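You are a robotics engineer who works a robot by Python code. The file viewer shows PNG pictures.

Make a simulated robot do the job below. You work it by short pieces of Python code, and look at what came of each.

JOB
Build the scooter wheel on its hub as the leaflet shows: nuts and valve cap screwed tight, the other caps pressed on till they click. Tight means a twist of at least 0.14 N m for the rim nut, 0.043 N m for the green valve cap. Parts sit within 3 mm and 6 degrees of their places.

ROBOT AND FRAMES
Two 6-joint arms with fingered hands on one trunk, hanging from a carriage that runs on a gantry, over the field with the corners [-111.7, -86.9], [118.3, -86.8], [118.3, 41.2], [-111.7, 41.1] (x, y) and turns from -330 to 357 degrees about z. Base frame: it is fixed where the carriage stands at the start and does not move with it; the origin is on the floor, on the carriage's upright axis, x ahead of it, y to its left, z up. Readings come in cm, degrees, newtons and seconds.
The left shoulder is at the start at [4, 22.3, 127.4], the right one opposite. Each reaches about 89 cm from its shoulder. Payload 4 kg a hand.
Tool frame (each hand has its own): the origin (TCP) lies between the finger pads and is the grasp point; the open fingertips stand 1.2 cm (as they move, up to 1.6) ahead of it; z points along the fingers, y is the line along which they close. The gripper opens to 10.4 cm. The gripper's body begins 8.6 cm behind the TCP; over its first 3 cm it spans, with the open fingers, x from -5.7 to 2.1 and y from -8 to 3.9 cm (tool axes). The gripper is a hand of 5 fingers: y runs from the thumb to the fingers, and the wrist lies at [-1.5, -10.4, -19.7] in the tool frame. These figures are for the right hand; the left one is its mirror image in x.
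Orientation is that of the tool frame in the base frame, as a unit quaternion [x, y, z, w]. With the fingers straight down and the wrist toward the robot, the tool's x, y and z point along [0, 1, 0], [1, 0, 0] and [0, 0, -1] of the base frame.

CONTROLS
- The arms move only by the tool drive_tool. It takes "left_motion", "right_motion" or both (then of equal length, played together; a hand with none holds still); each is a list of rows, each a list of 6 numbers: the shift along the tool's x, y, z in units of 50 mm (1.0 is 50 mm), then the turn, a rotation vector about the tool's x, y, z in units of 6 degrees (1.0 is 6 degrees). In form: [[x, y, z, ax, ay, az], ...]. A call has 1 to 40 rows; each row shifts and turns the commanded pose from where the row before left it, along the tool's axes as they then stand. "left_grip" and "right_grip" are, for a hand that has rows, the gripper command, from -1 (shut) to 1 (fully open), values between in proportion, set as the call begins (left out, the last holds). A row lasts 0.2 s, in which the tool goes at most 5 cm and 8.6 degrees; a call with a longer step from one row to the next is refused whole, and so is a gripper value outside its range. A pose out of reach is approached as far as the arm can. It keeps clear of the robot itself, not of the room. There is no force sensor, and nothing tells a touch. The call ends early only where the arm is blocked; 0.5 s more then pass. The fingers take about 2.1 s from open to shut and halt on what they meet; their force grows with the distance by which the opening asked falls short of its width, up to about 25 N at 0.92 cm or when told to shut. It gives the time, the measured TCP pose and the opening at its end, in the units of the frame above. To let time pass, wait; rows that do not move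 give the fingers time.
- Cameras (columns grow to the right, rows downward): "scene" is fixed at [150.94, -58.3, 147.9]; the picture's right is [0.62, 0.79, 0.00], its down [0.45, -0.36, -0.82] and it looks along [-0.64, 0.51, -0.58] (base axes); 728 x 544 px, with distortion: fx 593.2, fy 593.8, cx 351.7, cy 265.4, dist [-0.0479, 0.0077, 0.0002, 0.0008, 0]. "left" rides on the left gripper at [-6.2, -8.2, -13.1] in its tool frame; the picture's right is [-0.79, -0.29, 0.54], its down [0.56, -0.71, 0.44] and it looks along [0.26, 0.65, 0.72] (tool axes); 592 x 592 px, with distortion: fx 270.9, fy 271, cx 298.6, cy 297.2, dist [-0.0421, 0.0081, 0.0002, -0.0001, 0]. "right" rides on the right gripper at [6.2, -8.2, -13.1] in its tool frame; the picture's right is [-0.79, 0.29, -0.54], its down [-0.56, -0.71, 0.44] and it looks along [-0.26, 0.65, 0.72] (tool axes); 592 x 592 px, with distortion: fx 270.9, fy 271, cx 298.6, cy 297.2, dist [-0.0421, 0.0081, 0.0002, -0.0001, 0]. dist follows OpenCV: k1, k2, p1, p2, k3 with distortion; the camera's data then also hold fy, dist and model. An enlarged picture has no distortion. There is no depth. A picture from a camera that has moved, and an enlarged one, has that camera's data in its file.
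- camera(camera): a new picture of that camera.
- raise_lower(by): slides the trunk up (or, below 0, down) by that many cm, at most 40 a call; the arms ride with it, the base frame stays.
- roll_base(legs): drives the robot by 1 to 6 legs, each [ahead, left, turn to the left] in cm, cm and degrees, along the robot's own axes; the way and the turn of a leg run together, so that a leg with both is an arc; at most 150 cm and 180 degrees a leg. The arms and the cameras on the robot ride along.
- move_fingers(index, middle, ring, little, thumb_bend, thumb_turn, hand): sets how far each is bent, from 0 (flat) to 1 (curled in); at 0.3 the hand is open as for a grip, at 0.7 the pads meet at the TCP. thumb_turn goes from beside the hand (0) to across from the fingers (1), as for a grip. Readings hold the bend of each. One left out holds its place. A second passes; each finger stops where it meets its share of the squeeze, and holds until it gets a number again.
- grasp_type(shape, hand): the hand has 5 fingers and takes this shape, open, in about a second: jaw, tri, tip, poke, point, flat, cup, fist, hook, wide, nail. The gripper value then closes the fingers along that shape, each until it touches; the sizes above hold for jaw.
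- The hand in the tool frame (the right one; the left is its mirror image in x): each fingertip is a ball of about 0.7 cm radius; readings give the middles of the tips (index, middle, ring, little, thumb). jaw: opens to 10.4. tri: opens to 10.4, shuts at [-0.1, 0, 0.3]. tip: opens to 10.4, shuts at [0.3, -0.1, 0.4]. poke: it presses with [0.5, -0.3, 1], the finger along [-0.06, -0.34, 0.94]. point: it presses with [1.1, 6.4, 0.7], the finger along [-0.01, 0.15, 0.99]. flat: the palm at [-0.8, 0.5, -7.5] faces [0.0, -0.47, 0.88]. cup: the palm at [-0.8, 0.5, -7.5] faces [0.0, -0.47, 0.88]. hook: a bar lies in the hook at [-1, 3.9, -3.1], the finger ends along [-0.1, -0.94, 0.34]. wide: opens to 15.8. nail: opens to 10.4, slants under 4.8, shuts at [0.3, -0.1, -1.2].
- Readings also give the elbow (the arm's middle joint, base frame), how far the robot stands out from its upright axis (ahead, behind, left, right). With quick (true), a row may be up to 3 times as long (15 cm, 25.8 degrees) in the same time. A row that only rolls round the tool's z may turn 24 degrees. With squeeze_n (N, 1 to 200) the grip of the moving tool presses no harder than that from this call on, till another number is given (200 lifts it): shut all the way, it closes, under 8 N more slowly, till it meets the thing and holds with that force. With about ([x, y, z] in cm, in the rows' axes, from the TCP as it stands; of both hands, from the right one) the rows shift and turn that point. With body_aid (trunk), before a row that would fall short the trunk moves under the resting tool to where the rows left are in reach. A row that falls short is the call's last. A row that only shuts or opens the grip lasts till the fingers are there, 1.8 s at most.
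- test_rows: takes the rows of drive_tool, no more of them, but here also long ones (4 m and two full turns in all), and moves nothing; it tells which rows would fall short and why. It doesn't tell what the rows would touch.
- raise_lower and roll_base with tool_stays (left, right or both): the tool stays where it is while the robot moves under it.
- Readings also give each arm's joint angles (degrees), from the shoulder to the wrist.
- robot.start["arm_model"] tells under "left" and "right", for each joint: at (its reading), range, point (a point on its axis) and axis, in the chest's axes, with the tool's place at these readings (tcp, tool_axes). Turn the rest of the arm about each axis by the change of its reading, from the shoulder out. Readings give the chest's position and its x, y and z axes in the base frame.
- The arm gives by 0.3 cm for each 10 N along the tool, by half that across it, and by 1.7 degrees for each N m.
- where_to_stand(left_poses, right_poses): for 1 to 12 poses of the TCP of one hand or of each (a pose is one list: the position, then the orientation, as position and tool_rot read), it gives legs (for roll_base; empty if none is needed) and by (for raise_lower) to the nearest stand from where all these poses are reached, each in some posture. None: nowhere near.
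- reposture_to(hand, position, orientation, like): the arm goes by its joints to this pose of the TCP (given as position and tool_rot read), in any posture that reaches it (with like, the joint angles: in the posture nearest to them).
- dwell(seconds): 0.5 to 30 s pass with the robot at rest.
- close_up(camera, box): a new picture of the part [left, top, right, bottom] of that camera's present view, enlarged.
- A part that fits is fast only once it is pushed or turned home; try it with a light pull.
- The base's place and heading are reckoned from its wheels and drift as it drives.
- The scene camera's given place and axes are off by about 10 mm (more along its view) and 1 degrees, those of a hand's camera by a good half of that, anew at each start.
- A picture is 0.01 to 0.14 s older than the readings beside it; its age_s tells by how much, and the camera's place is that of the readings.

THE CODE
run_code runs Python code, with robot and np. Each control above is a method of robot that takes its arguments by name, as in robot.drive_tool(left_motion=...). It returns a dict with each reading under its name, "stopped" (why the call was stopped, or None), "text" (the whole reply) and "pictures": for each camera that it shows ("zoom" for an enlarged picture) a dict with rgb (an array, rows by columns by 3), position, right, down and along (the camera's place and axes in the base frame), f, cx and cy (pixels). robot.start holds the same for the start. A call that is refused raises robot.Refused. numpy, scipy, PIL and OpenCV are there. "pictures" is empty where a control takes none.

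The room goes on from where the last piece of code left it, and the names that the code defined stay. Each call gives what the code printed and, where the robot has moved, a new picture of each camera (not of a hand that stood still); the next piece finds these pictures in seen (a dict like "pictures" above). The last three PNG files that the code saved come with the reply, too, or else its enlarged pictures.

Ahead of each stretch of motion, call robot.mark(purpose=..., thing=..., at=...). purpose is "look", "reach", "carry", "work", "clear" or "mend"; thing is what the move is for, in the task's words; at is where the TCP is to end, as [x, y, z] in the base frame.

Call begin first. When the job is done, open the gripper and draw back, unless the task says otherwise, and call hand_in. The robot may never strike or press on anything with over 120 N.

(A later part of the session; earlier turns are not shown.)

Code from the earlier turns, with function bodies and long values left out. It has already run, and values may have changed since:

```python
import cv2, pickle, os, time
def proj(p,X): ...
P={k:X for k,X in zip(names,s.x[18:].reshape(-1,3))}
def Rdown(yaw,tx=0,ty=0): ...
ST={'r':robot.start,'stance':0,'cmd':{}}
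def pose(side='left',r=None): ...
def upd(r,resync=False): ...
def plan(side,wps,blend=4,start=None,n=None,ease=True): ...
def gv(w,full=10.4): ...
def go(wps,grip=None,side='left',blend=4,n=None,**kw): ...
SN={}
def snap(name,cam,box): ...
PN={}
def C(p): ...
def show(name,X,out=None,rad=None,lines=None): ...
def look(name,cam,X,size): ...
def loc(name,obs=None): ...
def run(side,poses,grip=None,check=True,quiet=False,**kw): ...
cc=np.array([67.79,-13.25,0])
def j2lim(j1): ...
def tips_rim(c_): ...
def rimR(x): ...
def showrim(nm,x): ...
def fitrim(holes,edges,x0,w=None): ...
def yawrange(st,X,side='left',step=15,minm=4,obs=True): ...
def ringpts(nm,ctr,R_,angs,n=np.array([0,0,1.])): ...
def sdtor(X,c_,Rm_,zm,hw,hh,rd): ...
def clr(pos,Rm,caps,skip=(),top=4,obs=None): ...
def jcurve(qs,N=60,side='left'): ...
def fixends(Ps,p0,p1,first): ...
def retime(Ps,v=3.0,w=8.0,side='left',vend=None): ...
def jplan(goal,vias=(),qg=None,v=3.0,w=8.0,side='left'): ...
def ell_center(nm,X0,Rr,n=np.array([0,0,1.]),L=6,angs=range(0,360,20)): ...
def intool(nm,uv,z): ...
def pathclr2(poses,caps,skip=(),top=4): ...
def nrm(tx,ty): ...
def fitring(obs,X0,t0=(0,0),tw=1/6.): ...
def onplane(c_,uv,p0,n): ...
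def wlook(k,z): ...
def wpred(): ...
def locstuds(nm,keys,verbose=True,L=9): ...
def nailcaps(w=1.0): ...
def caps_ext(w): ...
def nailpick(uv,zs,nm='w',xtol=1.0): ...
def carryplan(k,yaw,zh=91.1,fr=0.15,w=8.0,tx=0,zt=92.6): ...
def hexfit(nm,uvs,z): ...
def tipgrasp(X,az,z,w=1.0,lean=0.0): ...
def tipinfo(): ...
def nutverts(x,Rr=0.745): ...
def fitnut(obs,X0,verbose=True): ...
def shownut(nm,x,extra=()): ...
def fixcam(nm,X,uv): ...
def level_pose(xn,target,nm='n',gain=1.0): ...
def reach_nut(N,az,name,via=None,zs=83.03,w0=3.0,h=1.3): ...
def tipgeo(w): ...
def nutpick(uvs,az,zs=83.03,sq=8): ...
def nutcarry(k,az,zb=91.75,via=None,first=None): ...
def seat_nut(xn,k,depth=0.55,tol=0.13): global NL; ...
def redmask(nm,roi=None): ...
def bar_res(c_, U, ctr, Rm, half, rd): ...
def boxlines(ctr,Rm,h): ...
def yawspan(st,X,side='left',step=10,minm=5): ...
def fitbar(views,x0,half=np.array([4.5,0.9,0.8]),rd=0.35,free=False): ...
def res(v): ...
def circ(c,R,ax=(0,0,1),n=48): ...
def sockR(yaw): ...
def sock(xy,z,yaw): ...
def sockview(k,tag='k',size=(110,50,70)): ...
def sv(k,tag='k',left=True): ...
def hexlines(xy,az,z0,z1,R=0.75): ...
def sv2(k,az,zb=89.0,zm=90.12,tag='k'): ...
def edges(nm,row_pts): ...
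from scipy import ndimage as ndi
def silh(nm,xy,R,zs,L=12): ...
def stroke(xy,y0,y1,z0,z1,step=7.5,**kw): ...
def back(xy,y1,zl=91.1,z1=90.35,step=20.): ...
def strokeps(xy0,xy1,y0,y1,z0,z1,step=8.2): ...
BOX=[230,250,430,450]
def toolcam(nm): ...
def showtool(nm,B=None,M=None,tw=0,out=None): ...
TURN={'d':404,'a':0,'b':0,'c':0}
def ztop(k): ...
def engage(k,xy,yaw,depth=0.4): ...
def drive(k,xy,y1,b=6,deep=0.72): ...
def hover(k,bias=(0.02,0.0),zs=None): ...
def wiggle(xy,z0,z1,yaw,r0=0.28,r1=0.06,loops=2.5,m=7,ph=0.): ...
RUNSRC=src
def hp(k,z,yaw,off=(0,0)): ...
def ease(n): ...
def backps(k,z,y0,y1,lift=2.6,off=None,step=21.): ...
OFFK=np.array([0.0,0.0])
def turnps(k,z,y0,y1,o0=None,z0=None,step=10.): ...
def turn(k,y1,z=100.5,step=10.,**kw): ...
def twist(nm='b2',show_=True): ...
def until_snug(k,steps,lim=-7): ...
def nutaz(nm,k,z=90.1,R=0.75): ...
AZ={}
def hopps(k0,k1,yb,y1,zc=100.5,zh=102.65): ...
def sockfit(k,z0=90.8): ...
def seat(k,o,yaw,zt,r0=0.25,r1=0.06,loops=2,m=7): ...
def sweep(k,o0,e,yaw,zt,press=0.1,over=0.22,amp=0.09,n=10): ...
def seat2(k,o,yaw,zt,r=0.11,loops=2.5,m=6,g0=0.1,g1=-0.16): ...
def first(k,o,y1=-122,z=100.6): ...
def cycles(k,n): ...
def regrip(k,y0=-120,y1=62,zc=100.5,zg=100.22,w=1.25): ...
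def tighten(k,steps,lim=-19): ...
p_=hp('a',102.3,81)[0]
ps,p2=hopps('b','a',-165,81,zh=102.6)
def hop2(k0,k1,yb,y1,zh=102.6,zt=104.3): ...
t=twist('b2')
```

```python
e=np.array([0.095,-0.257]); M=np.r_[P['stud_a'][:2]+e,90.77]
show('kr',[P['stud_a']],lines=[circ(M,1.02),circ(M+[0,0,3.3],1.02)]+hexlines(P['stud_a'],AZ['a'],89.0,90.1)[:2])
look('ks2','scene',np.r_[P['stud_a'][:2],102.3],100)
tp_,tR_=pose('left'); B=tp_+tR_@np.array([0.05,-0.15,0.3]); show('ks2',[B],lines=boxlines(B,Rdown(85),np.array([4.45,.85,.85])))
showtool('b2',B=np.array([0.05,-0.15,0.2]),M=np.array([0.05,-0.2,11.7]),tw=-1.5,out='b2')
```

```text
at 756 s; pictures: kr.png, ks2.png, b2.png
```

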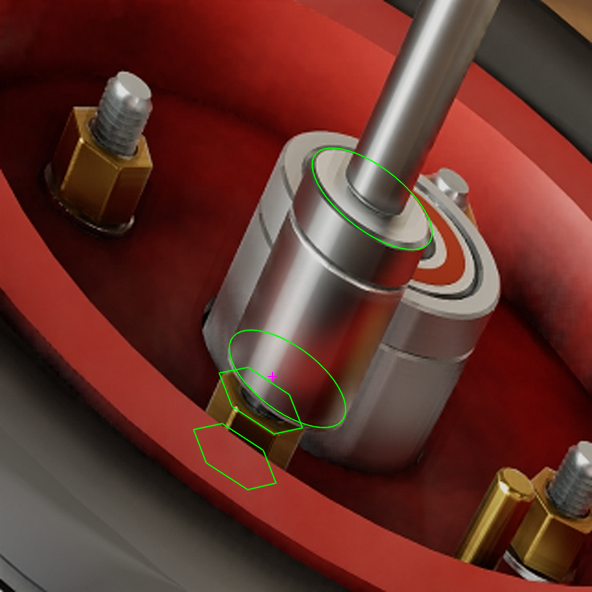

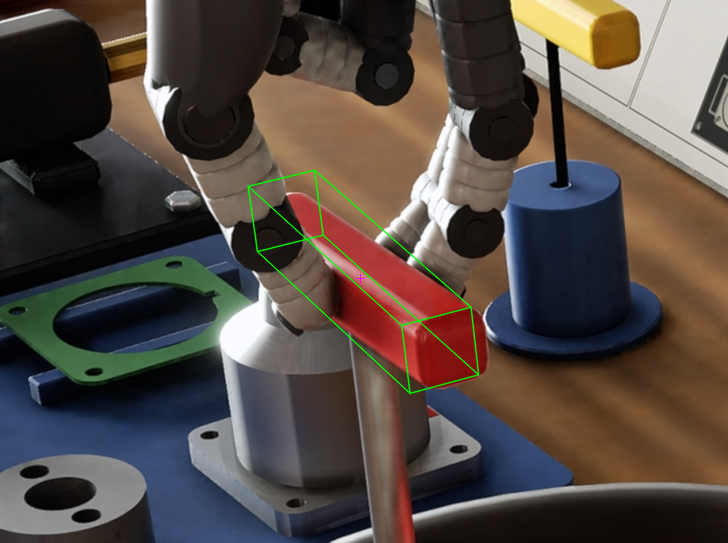

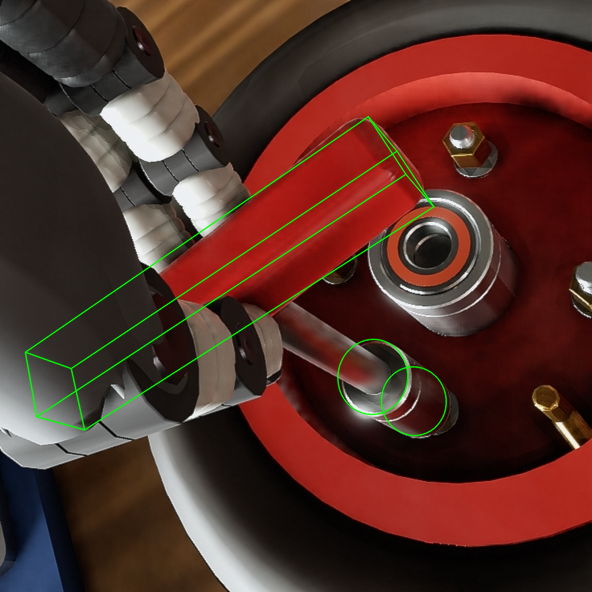

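```python
robot.mark(purpose='work',thing='T-handle socket onto rim nut',at=[64.6,-16.5,101.5])
oa=-e
go([hp('a',102.45,81.5,oa)+(0.2,2),hp('a',102.15,81,oa)+(0.12,2)],blend=0.1)
e=sockfit('a',90.3)
def silh1(nm,xy,R,zs,s,c0=0.,win=0.12):
    c=C(SN[nm]); v=np.r_[xy[:2],0]-np.r_[c['position'][:2],0]; v/=np.linalg.norm(v); u=np.array([v[1],-v[0],0]); im=np.sqrt(SN[nm]['rgb'].astype(float))
    ts=np.arange(c0-win,c0+win,0.005)
    pr=np.mean([[ndi.map_coordinates(im[...,k],proj(c,np.r_[xy[:2],z]+np.outer(s*R+ts,u))[:,::-1].T,order=1) for k in range(3)] for z in zs],0)
    g=np.linalg.norm(ndi.gaussian_filter1d(pr,4,axis=1,order=1),axis=0); return ts[g.argmax()]
show('kr',[],out='kr0')
```

```text
left t 757.2 pos [ 64.47 -16.19 102.02] yaw 80.9 dev [ 0.    0.07 -0.13] rot dev [ 0.11 -0.12 -0.06] w 1.23 q [  -6.   -1.    0.   85.  -30. -104.  130.] chest z 162.24
loc [-0.04  0.04 -0.02  0.05  0.1   0.09] res px [ 3.3 -0.5 -1.  -0.1 -1.6  0.4]
ks u [0.43 0.9  0.  ] edges -1.025 1.040 centre 0.008 half 1.032
kr u [ 0.8 -0.6  0. ] edges -1.290 0.760 centre -0.265 half 1.025
ks u [0.43 0.9  0.  ] edges -1.015 1.050 centre 0.018 half 1.032
kr u [ 0.8 -0.6  0. ] edges -1.290 0.925 centre -0.182 half 1.108
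off low [-0.25  0.11] high [-0.17  0.08]
at 757 s; pictures: scene, left, ks.png, kr.png, kr0.png
```

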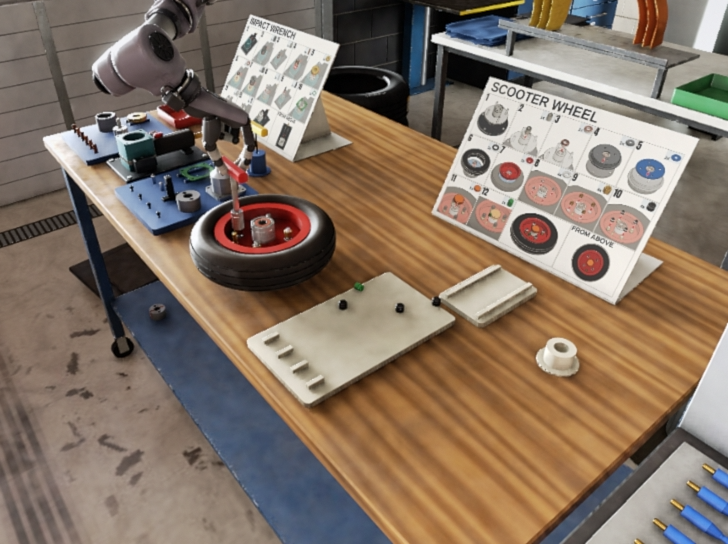

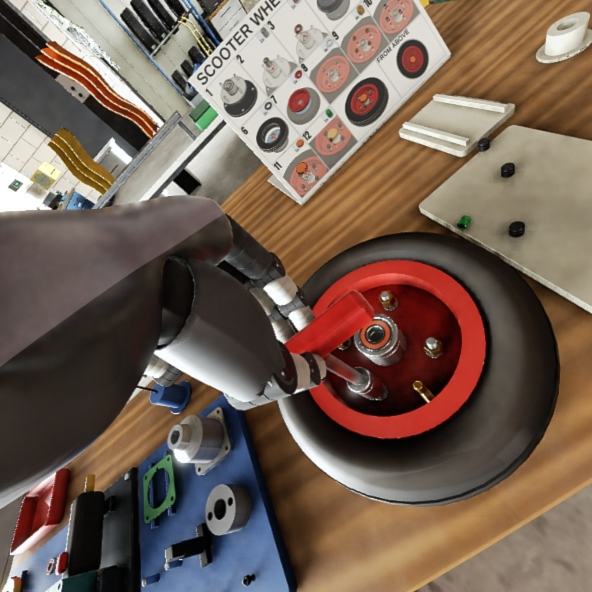

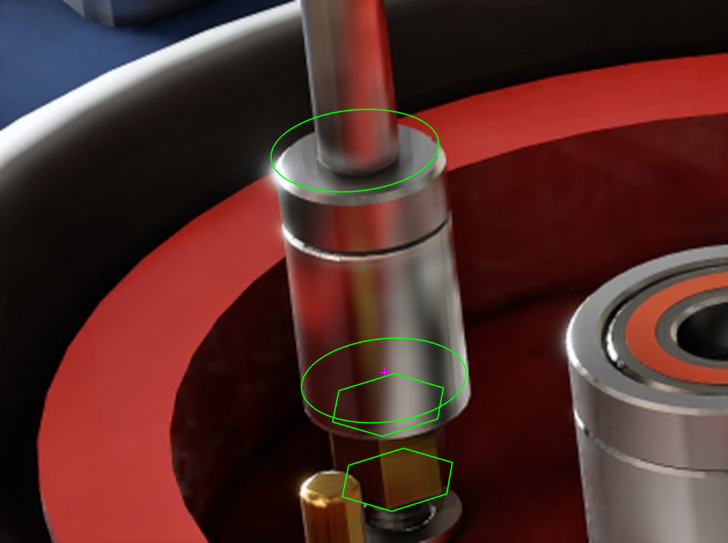

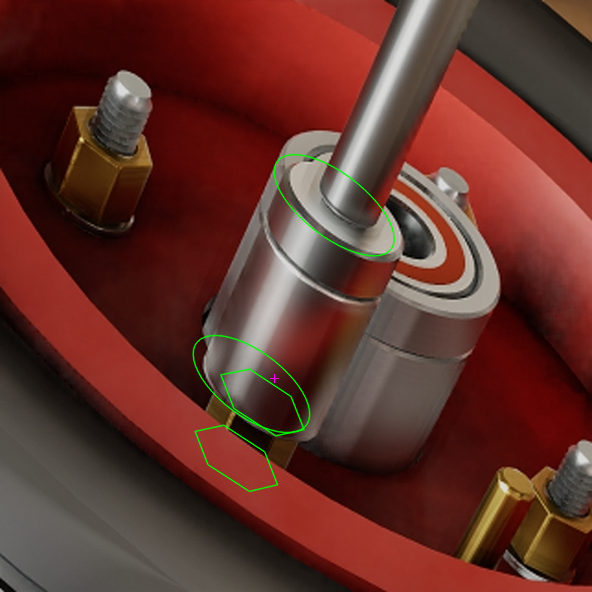

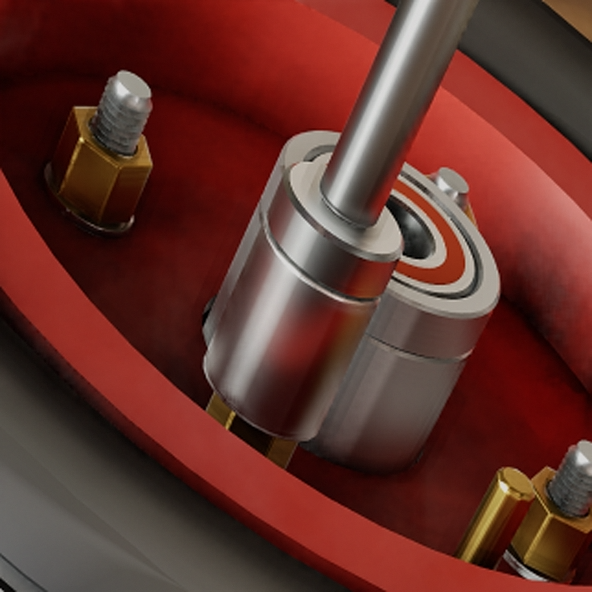

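```python
oa=oa-np.array([0.0,0.06])
dz=seat2('a',oa,81,102.05,g0=0.08)
look('ks','scene',P['stud_a']+[0,0,0.5],50)
```

```text
left t 761.7 pos [ 64.59 -16.23 101.98] yaw 81.1 dev [0.12 0.09 0.35] rot dev [ 0.1  -0.24  0.05] w 1.27 q [  -5.   -1.    0.   84.  -30. -103.  130.] chest z 162.25
dz 0.35
at 762 s; pictures: scene, ks.png
```

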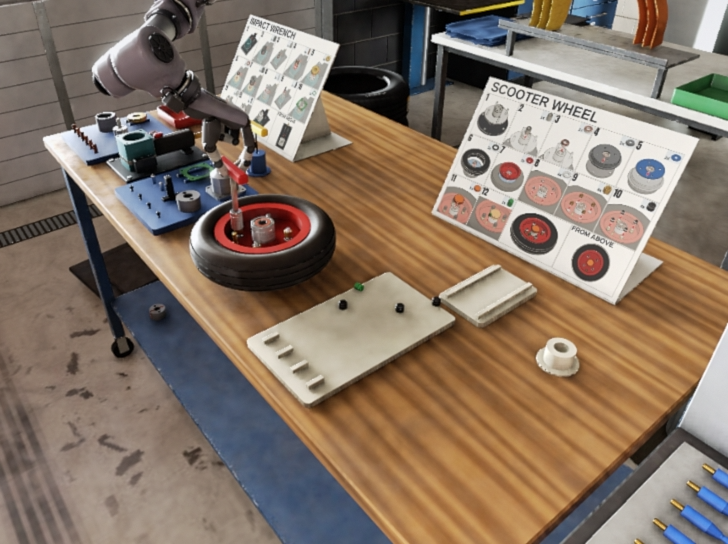

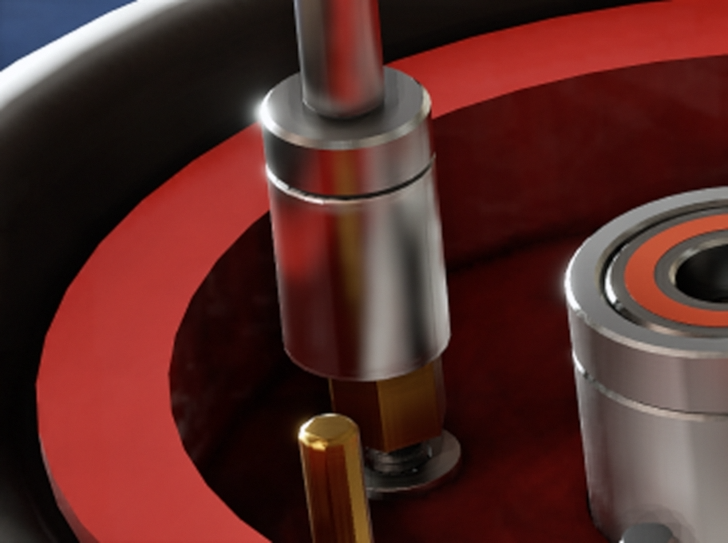

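```python
oa=oa+np.array([0.02,0.06])
go([hp('a',102.5,81,oa)+(0.4,2),hp('a',102.25,81,oa)+(0.12,2)],blend=0.05)
def va(z0=90.3):
    look('kr','right',P['stud_a']+[0,0,0.3],36); look('ks','scene',P['stud_a']+[0,0,0.5],44)
    silh('ks',P['stud_a'],1.02,np.arange(z0+0.2,z0+0.9,0.1)); silh('ks',P['stud_a'],0.7,np.arange(89.45,89.8,0.05))
    snap('b2','left',BOX)
va()
```

```text
left t 763.1 pos [ 64.47 -16.18 102.16] yaw 80.9 dev [-0.02  0.08 -0.09] rot dev [ 0.11 -0.12 -0.06] w 1.13 q [  -6.   -1.    0.   85.  -30. -104.  130.] chest z 162.24
ks u [0.43 0.9  0.  ] edges -1.255 0.815 centre -0.220 half 1.035
ks u [0.43 0.9  0.  ] edges -0.780 0.640 centre -0.070 half 0.710
at 763 s; pictures: scene, kr.png, ks.png, b2.png
```

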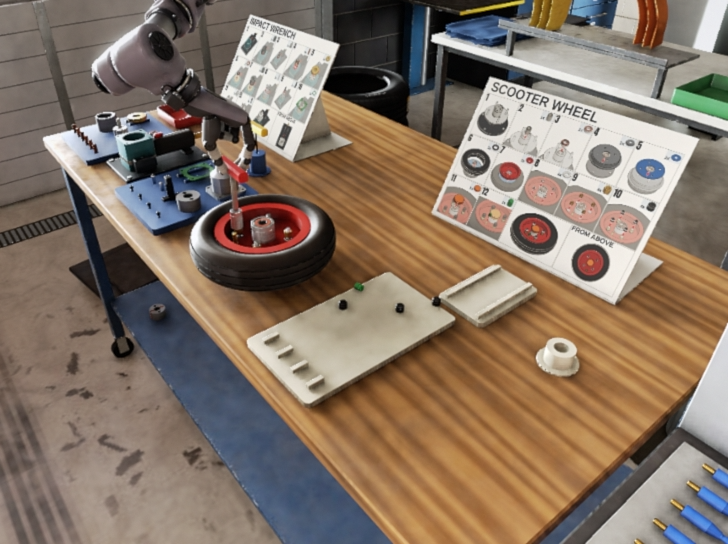

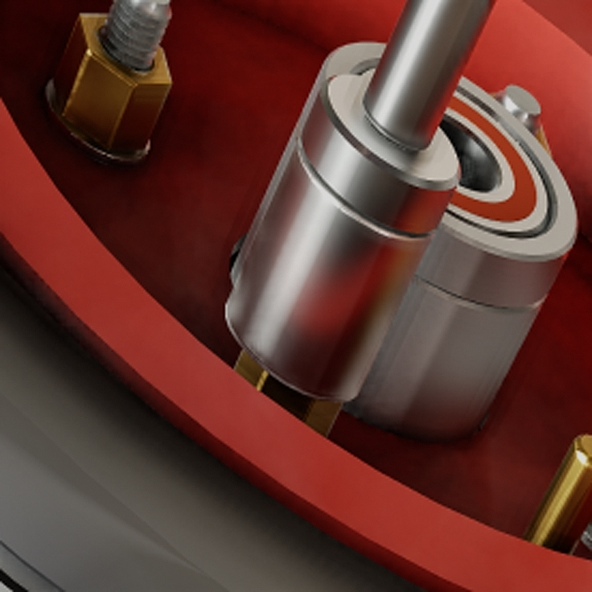

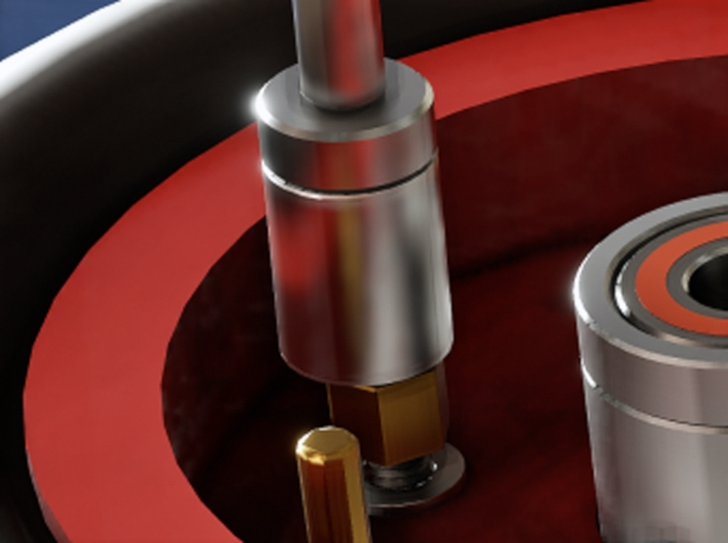

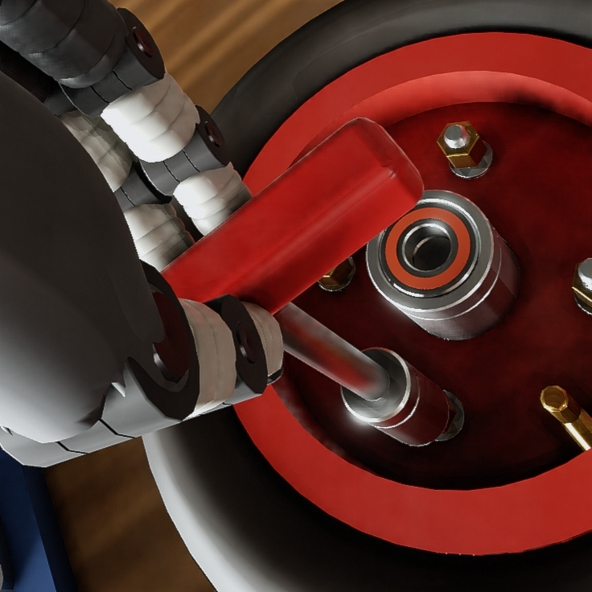

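```python
oa=oa+np.array([0.22,0.06])
go([hp('a',102.2,81,oa)+(0.12,2)])
va()
```

```text
left t 763.8 pos [ 64.71 -16.26 102.07] yaw 80.9 dev [ 0.   -0.06 -0.13] rot dev [ 0.11 -0.12 -0.06] w 1.15 q [  -5.   -1.    0.   85.  -29. -104.  130.] chest z 162.24
ks u [0.43 0.9  0.  ] edges -1.060 1.015 centre -0.022 half 1.038
ks u [0.43 0.9  0.  ] edges -0.780 0.640 centre -0.070 half 0.710
at 764 s; pictures: scene, left, kr.png, ks.png, b2.png
```

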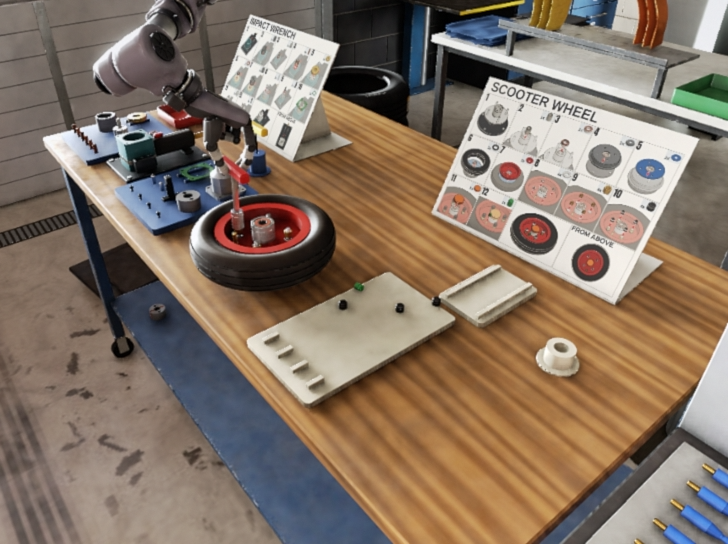

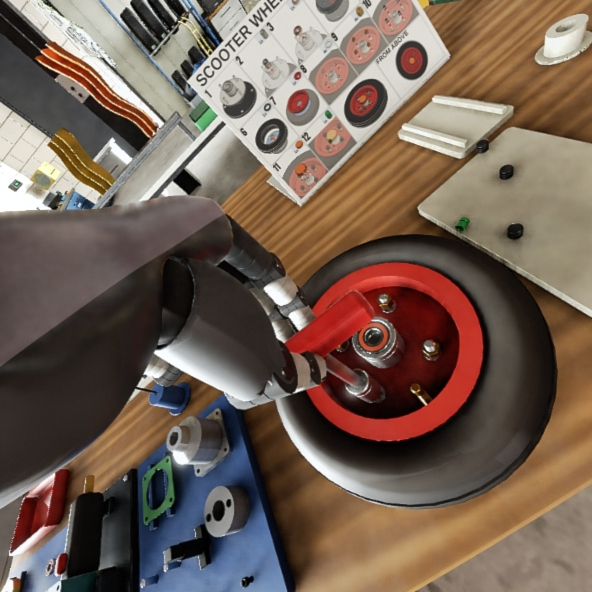

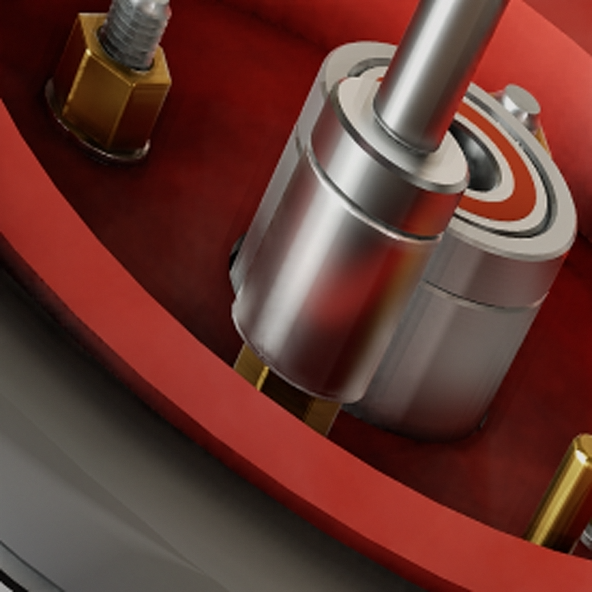

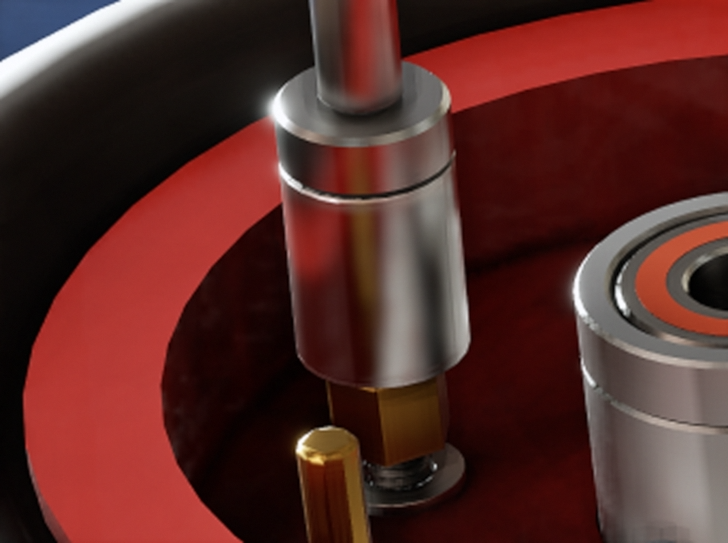

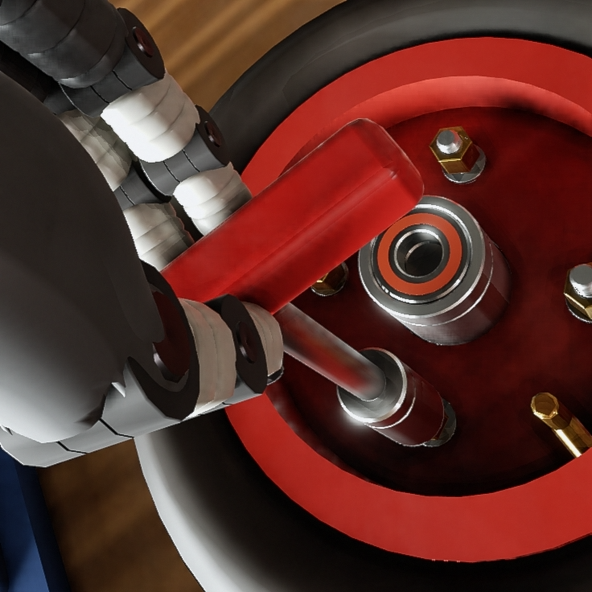

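```python
oa=oa+np.array([0.01,-0.05])
dz=seat2('a',oa,80.5,102.1,r=0.06,loops=1.5,g0=0.06,g1=-0.12)
look('ks','scene',P['stud_a']+[0,0,0.5],44)
```

```text
left t 766.9 pos [ 64.78 -16.1  101.64] yaw 80.5 dev [ 0.06  0.15 -0.04] rot dev [ 0.1  -0.12 -0.02] w 1.15 q [  -5.   -1.    0.   84.  -29. -103.  130.] chest z 162.24
dz -0.04
at 767 s; pictures: scene, left, ks.png
```

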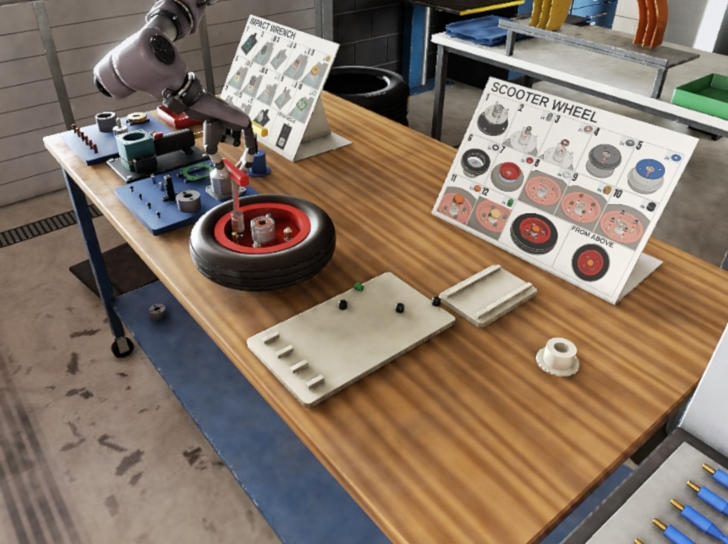

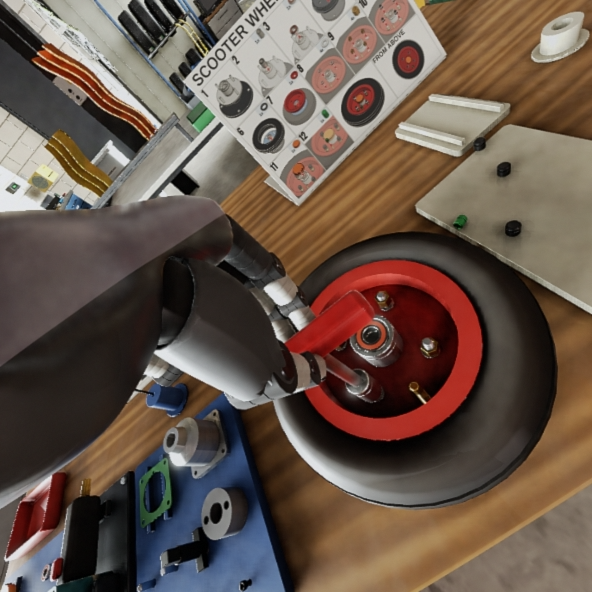

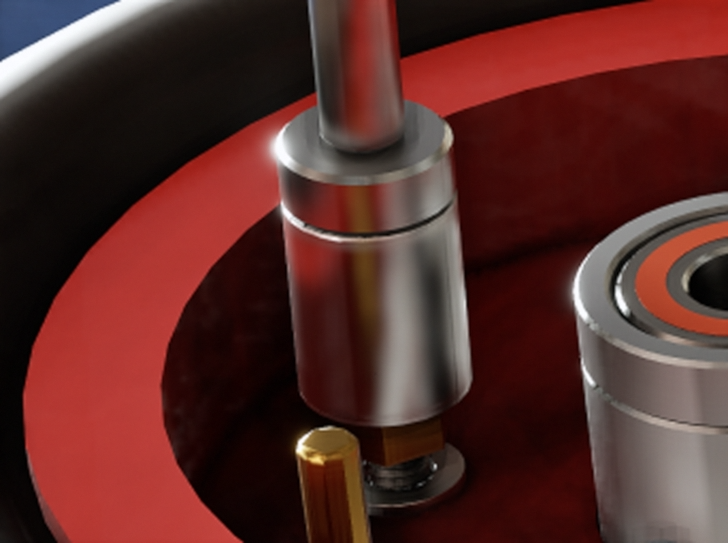

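```python
robot.mark(purpose='work',thing='screw rim nut down with T-handle',at=[64.6,-16.5,100.5])
first('a',oa,z=100.85); t=twist('b1')
ok=abs(t)<9 and cycles('a',6)
if ok and regrip('a'):
    TURN['a']-=2; snug=until_snug('a',[-40,-85,-120],lim=-8); print('snug',snug)
```

```text
left t 772.7 pos [ 64.45 -16.69 100.73] yaw -122.0 dev [-0.02 -0.19 -0.12] rot dev [-0.08  0.14 -0.05] w 1.25 q [-18.  33.   0.  95.  70. -67. -82.] chest z 162.24
twist -6 dy -0.38 score 2.55
regrip w 1.54 dz -0.25
a turned 380 w 1.51 dev [-0.04  0.05 -0.17] rot dev [-0.06 -0.22  0.09]
twist -3 dy -0.16 score 2.43
regrip w 1.48 dz -0.22
a turned 560 w 1.49 dev [ 0.21  0.01 -0.27] rot dev [-0.03 -0.11 -0.27]
twist -4 dy 0.00 score 2.49
regrip w 1.61 dz -0.21
cmd resync [ 0.12  0.13 -0.15] [-0.03 -0.01 -0.1 ]
a turned 740 w 1.48 dev [-0.08 -0.2   0.07] rot dev [-0.03 -0.22 -0.03]
twist -4 dy -0.08 score 2.43
regrip w 1.59 dz -0.06
a turned 920 w 1.51 dev [ 0.   -0.02  0.08] rot dev [-0.22  0.06 -0.13]
twist -2 dy -0.18 score 2.38
regrip w 1.55 dz -0.10
a turned 1100 w 1.31 dev [ 0.02 -0.09 -0.05] rot dev [-0.11  0.03 -0.02]
twist -1 dy -0.14 score 2.36
regrip w 1.66 dz -0.18
a turned 1280 w 1.35 dev [-0.08  0.11 -0.08] rot dev [-0.25 -0.05 -0.27]
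twist -3 dy -0.12 score 2.44
regrip w 1.50 dz 0.03
a turned 1380 w 1.59 dev [-0.01  0.05 -0.1 ] rot dev [ 0.   0.  -0.1]
twist -2 dy -0.14 score 3.06
a turned 1424 w 1.59 dev [-0.01  0.05 -0.07] rot dev [-0.34 -0.01 -0.19]
twist -1 dy -0.12 score 2.20
a turned 1460 w 1.57 dev [ 0.02  0.02 -0.11] rot dev [0.03 0.11 0.09]
twist -4 dy -0.16 score 2.43
snug False
at 853 s; pictures: scene, left, b1.png, b2.png
```

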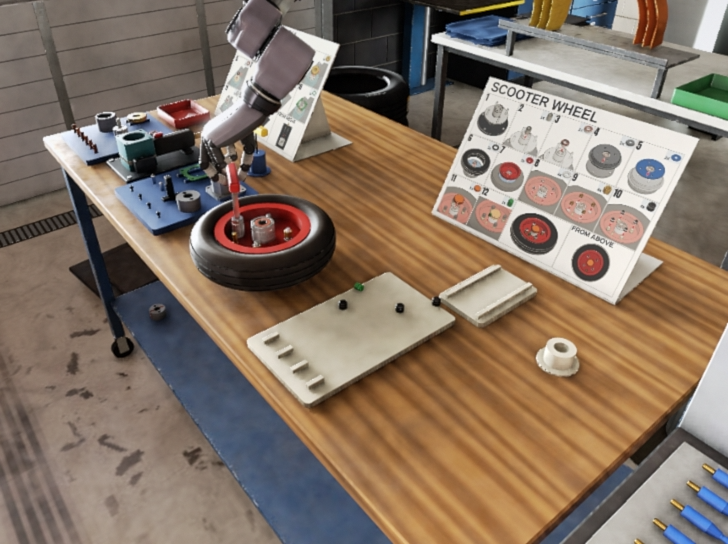

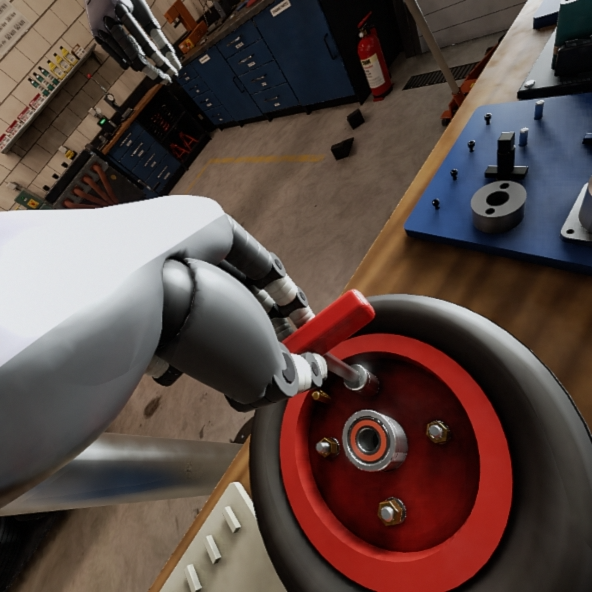

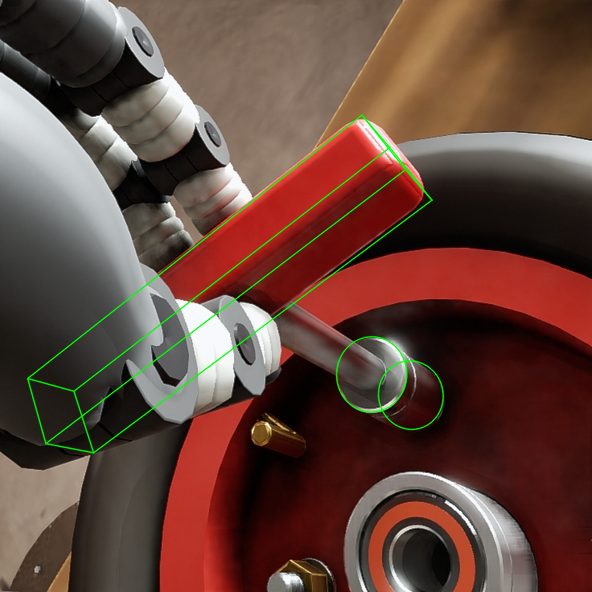

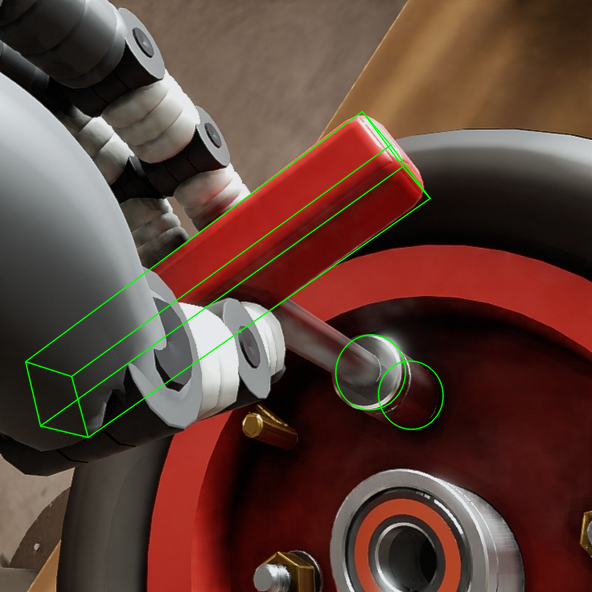

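```python
if regrip('a',y1=64):
    TURN['a']-=4; snug=until_snug('a',[38,10,-20],lim=-8); print('snug',snug)
    if snug:
        robot.mark(purpose='work',thing='tighten rim nut with T-handle',at=[64.6,-16.5,100.5])
        y=ST['yaw']; t=tighten('a',[y-40,y-58,y-72,y-84],lim=-18)
look('ks','scene',P['stud_a']+[0,0,0.5],44)
```

```text
regrip w 1.52 dz -0.07
a turned 1482 w 1.48 dev [-0.03  0.08 -0.09] rot dev [0.31 0.11 0.15]
twist -13 dy -0.18 score 3.08
snug True
a turned 1522 w 1.15 dev [ 0.13  0.15 -0.06] rot dev [0.08 0.08 0.87]
twist -21 dy -0.32 score 3.18
bar yaw 19.0
at 863 s; pictures: scene, left, b2.png, b1.png, ks.png
```

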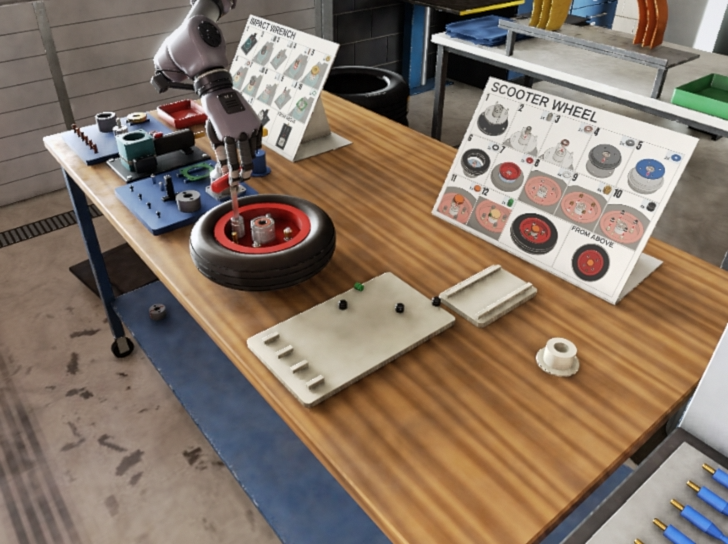

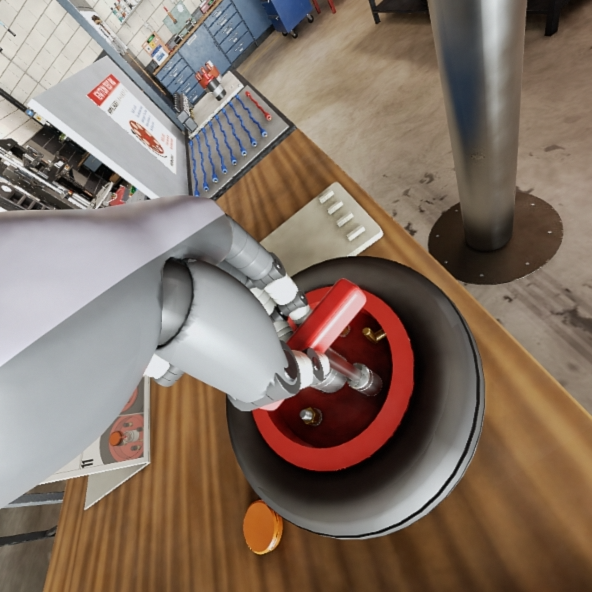

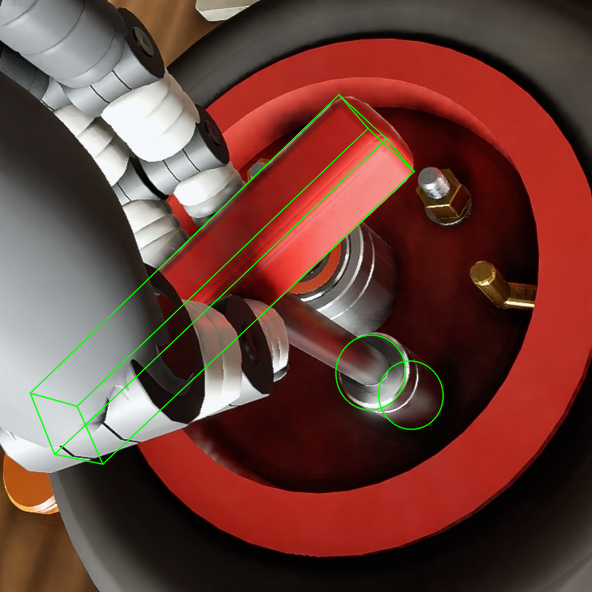

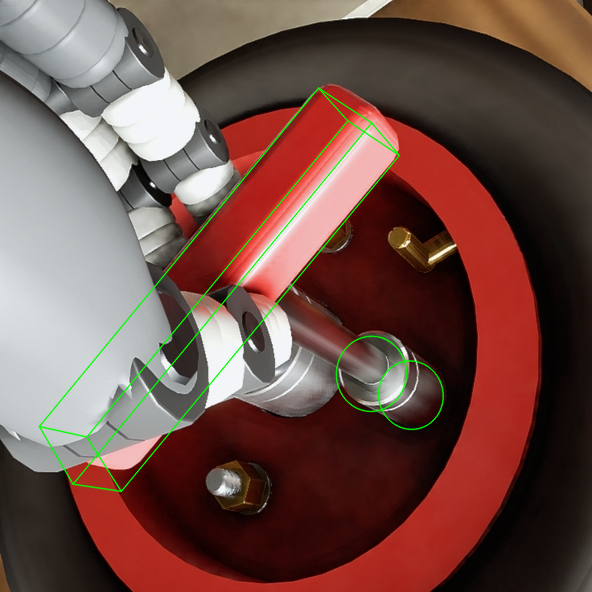

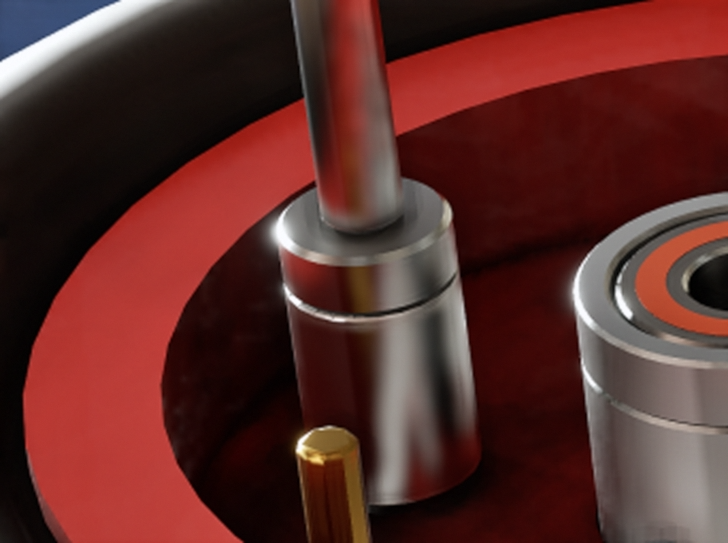

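```python
def hop3(k0,k1,yb,y1,zh=102.6,zt=104.4):
    return plan('left',[hp(k0,zt,yb+(y1-yb)*0.15,OFFK)+(1.0,8.2),hp(k1,zt,yb+(y1-yb)*0.88,OFFK)+(1.5,8.2),hp(k1,zh,y1,OFFK)+(0.7,8.2)],blend=1.2)
def liftoff(k,yb,zc=100.5):
    y0=ST['yaw']; ps=[hp(k,zc,y0+(yb-y0)*s,OFFK) for s in ease(4)]
    ps+=plan('left',[hp(k,102.6,yb,OFFK)+(0.6,2)],start=ps[-1]); run('left',ps,grip=gv(0.8)); ST['yaw']=yb
    t=twist('b1'); return t,(1.0<ST['r']['left_grip_width']<1.7 and abs(t)<9)
robot.mark(purpose='carry',thing='T-handle socket onto next rim nut',at=[71.0,-10.0,102.6])
t,ok=liftoff('a',22)
if ok:
    run('left',hop3('a','c',22,77)); ST['yaw']=77; t=twist('b2')
    e=sockfit('c',90.8)
```

```text
left t 865.5 pos [ 64.61 -16.54 102.48] yaw 22.0 dev [ 0.07  0.02 -0.12] rot dev [0.03 0.25 0.02] w 1.32 q [-22.  -1.   0.  98. -39. -67.  84.] chest z 162.24
twist 0 dy -0.22 score 3.25
left t 868.1 pos [ 71.02 -10.11 102.44] yaw 76.8 dev [-0.01 -0.06 -0.16] rot dev [ 0.24  0.09 -0.21] w 1.31 q [  -7.   11.    0.   85.  -19. -100.  126.] chest z 162.24
twist -5 dy -0.30 score 2.38
loc [-0.03  0.02 -0.02  0.01  0.14  0.08] res px [15.7 -2.6  0.1 -0.1 -0.9  0.2 -2.9  2.2]
ks u [0.52 0.86 0.  ] edges -0.930 1.135 centre 0.103 half 1.033
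kr u [ 0.79 -0.61  0.  ] edges -0.770 1.290 centre 0.260 half 1.030
ks u [0.52 0.86 0.  ] edges -0.950 1.110 centre 0.080 half 1.030
kr u [ 0.79 -0.61  0.  ] edges -0.775 1.260 centre 0.243 half 1.018
off low [ 0.28 -0.07] high [ 0.25 -0.08]
at 868 s; pictures: scene, left, kr3.png, ks.png, kr.png
```

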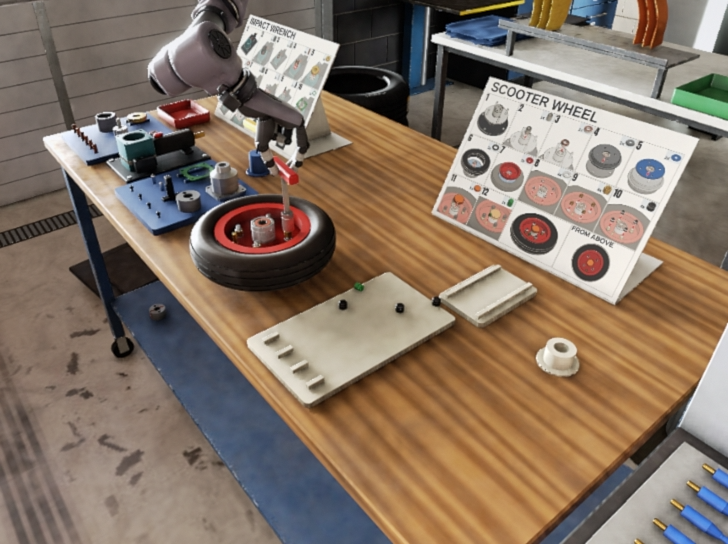

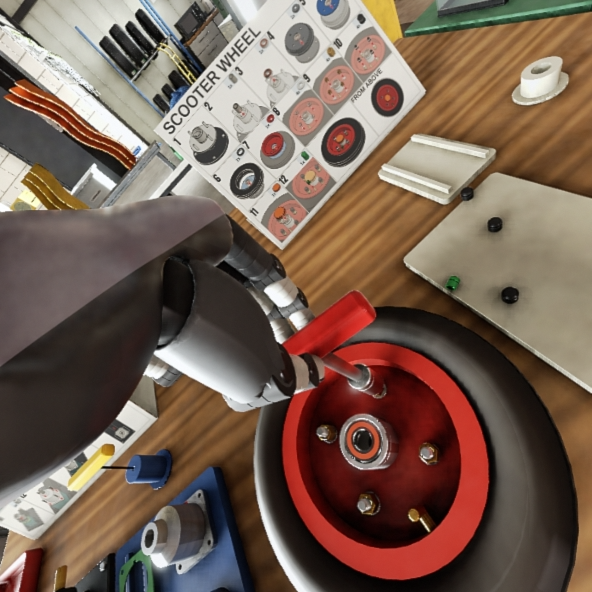

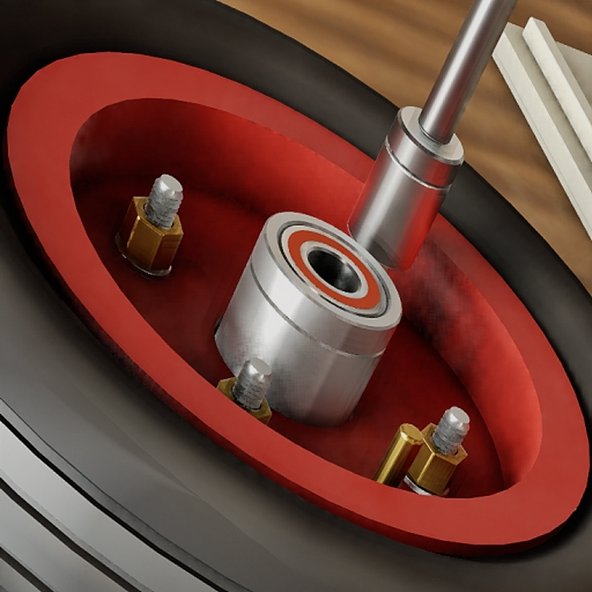

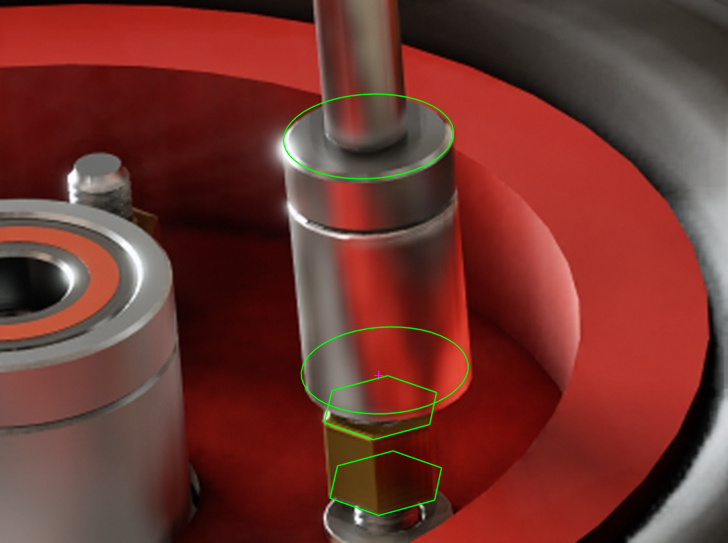

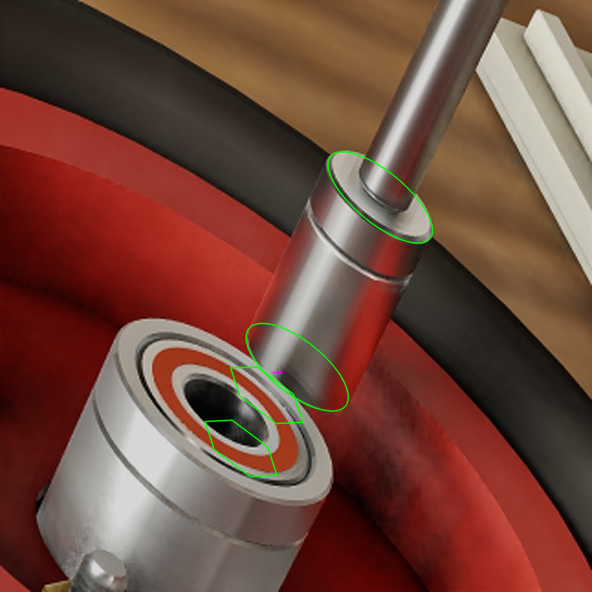

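```python
robot.mark(purpose='work',thing='T-handle socket onto rim nut',at=[71.0,-10.0,101.6])
oc=-np.array([0.29,-0.03])
go([hp('c',102.45,77,oc)+(0.2,2),hp('c',102.2,77,oc)+(0.12,2)],blend=0.1)
def sockfit(k,z0=90.8,bias=None,show_=True):
    look('kr3','right',np.r_[cc[:2],90.5],70)
    ob=[(P[s],np.array(uv,float)) for s,uv in RREF.items() if s!='stud_'+k]
    key=SN['kr3']['key']; PN.pop(key,None)
    # align the right picture to the reference by the rim and boss, then reuse the reference camera
    a=cv2.cvtColor(SN['kr3']['rgb'],cv2.COLOR_RGB2GRAY).astype(np.float32); obs=[]
    for s,(uv,patch) in RPATCH.items():
        if s=='stud_'+k: continue
        u0=proj(C(SN['kr3']),P[s])[0]; x,y=np.round(u0).astype(int); R_=cv2.matchTemplate(a[y-36:y+37,x-36:x+37],patch,cv2.TM_CCOEFF_NORMED); _,mx,_,l=cv2.minMaxLoc(R_)
        if mx>0.8: obs.append((P[s],np.array([x-36+l[0]+18,y-36+l[1]+18])+uv))
    loc('kr3',obs)
    look('ks','scene',P['stud_'+k]+[0,0,1.0],50); look('kr','right',P['stud_'+k]+[0,0,1.0],44)
    zs=np.arange(z0+0.5,z0+1.2,0.1); u1,e1=silh('ks',P['stud_'+k],1.02,zs); u2,e2=silh('kr',P['stud_'+k],1.02,zs)
    e=np.linalg.solve(np.array([u1[:2],u2[:2]]),[e1-SB[k],e2]); print('off',e.round(3))
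    M=np.r_[P['stud_'+k][:2]+e+u1[:2]*SB[k],z0]
    for n in ['kr','ks']: show(n,[P['stud_'+k]],lines=[circ(M,1.02),circ(M+[0,0,3.3],1.02)])
    return e
SB={'a':-0.065,'b':-0.05,'c':-0.03,'d':0.0}
RREF={'stud_b':(168,183),'stud_d':(456,416),'valve':(409,430),'stud_a':(256,366)}
a_=cv2.cvtColor(SN['kr3']['rgb'],cv2.COLOR_RGB2GRAY).astype(np.float32)
RPATCH={s:(np.zeros(2),a_[v-18:v+19,u-18:u+19].copy()) for s,(u,v) in RREF.items()}
e=sockfit('c',90.3); t=twist('b2')
```

```text
left t 869.2 pos [ 70.78 -10.06 102.16] yaw 76.8 dev [ 0.04 -0.04 -0.04] rot dev [ 0.24  0.09 -0.21] w 1.32 q [  -7.   11.    0.   85.  -19. -100.  126.] chest z 162.24
loc [-0.03  0.03 -0.03 -0.02  0.11  0.11] res px [ 0.6  0.3 -0.9 -0.4 -0.9  1.4  0.7 -1.3]
ks u [0.52 0.86 0.  ] edges -1.000 1.060 centre 0.030 half 1.030
kr u [ 0.79 -0.61  0.  ] edges -0.885 1.190 centre 0.153 half 1.038
off [ 0.17 -0.03]
twist -6 dy -0.30 score 2.48
at 869 s; pictures: scene, left, kr.png, ks.png, b2.png
```

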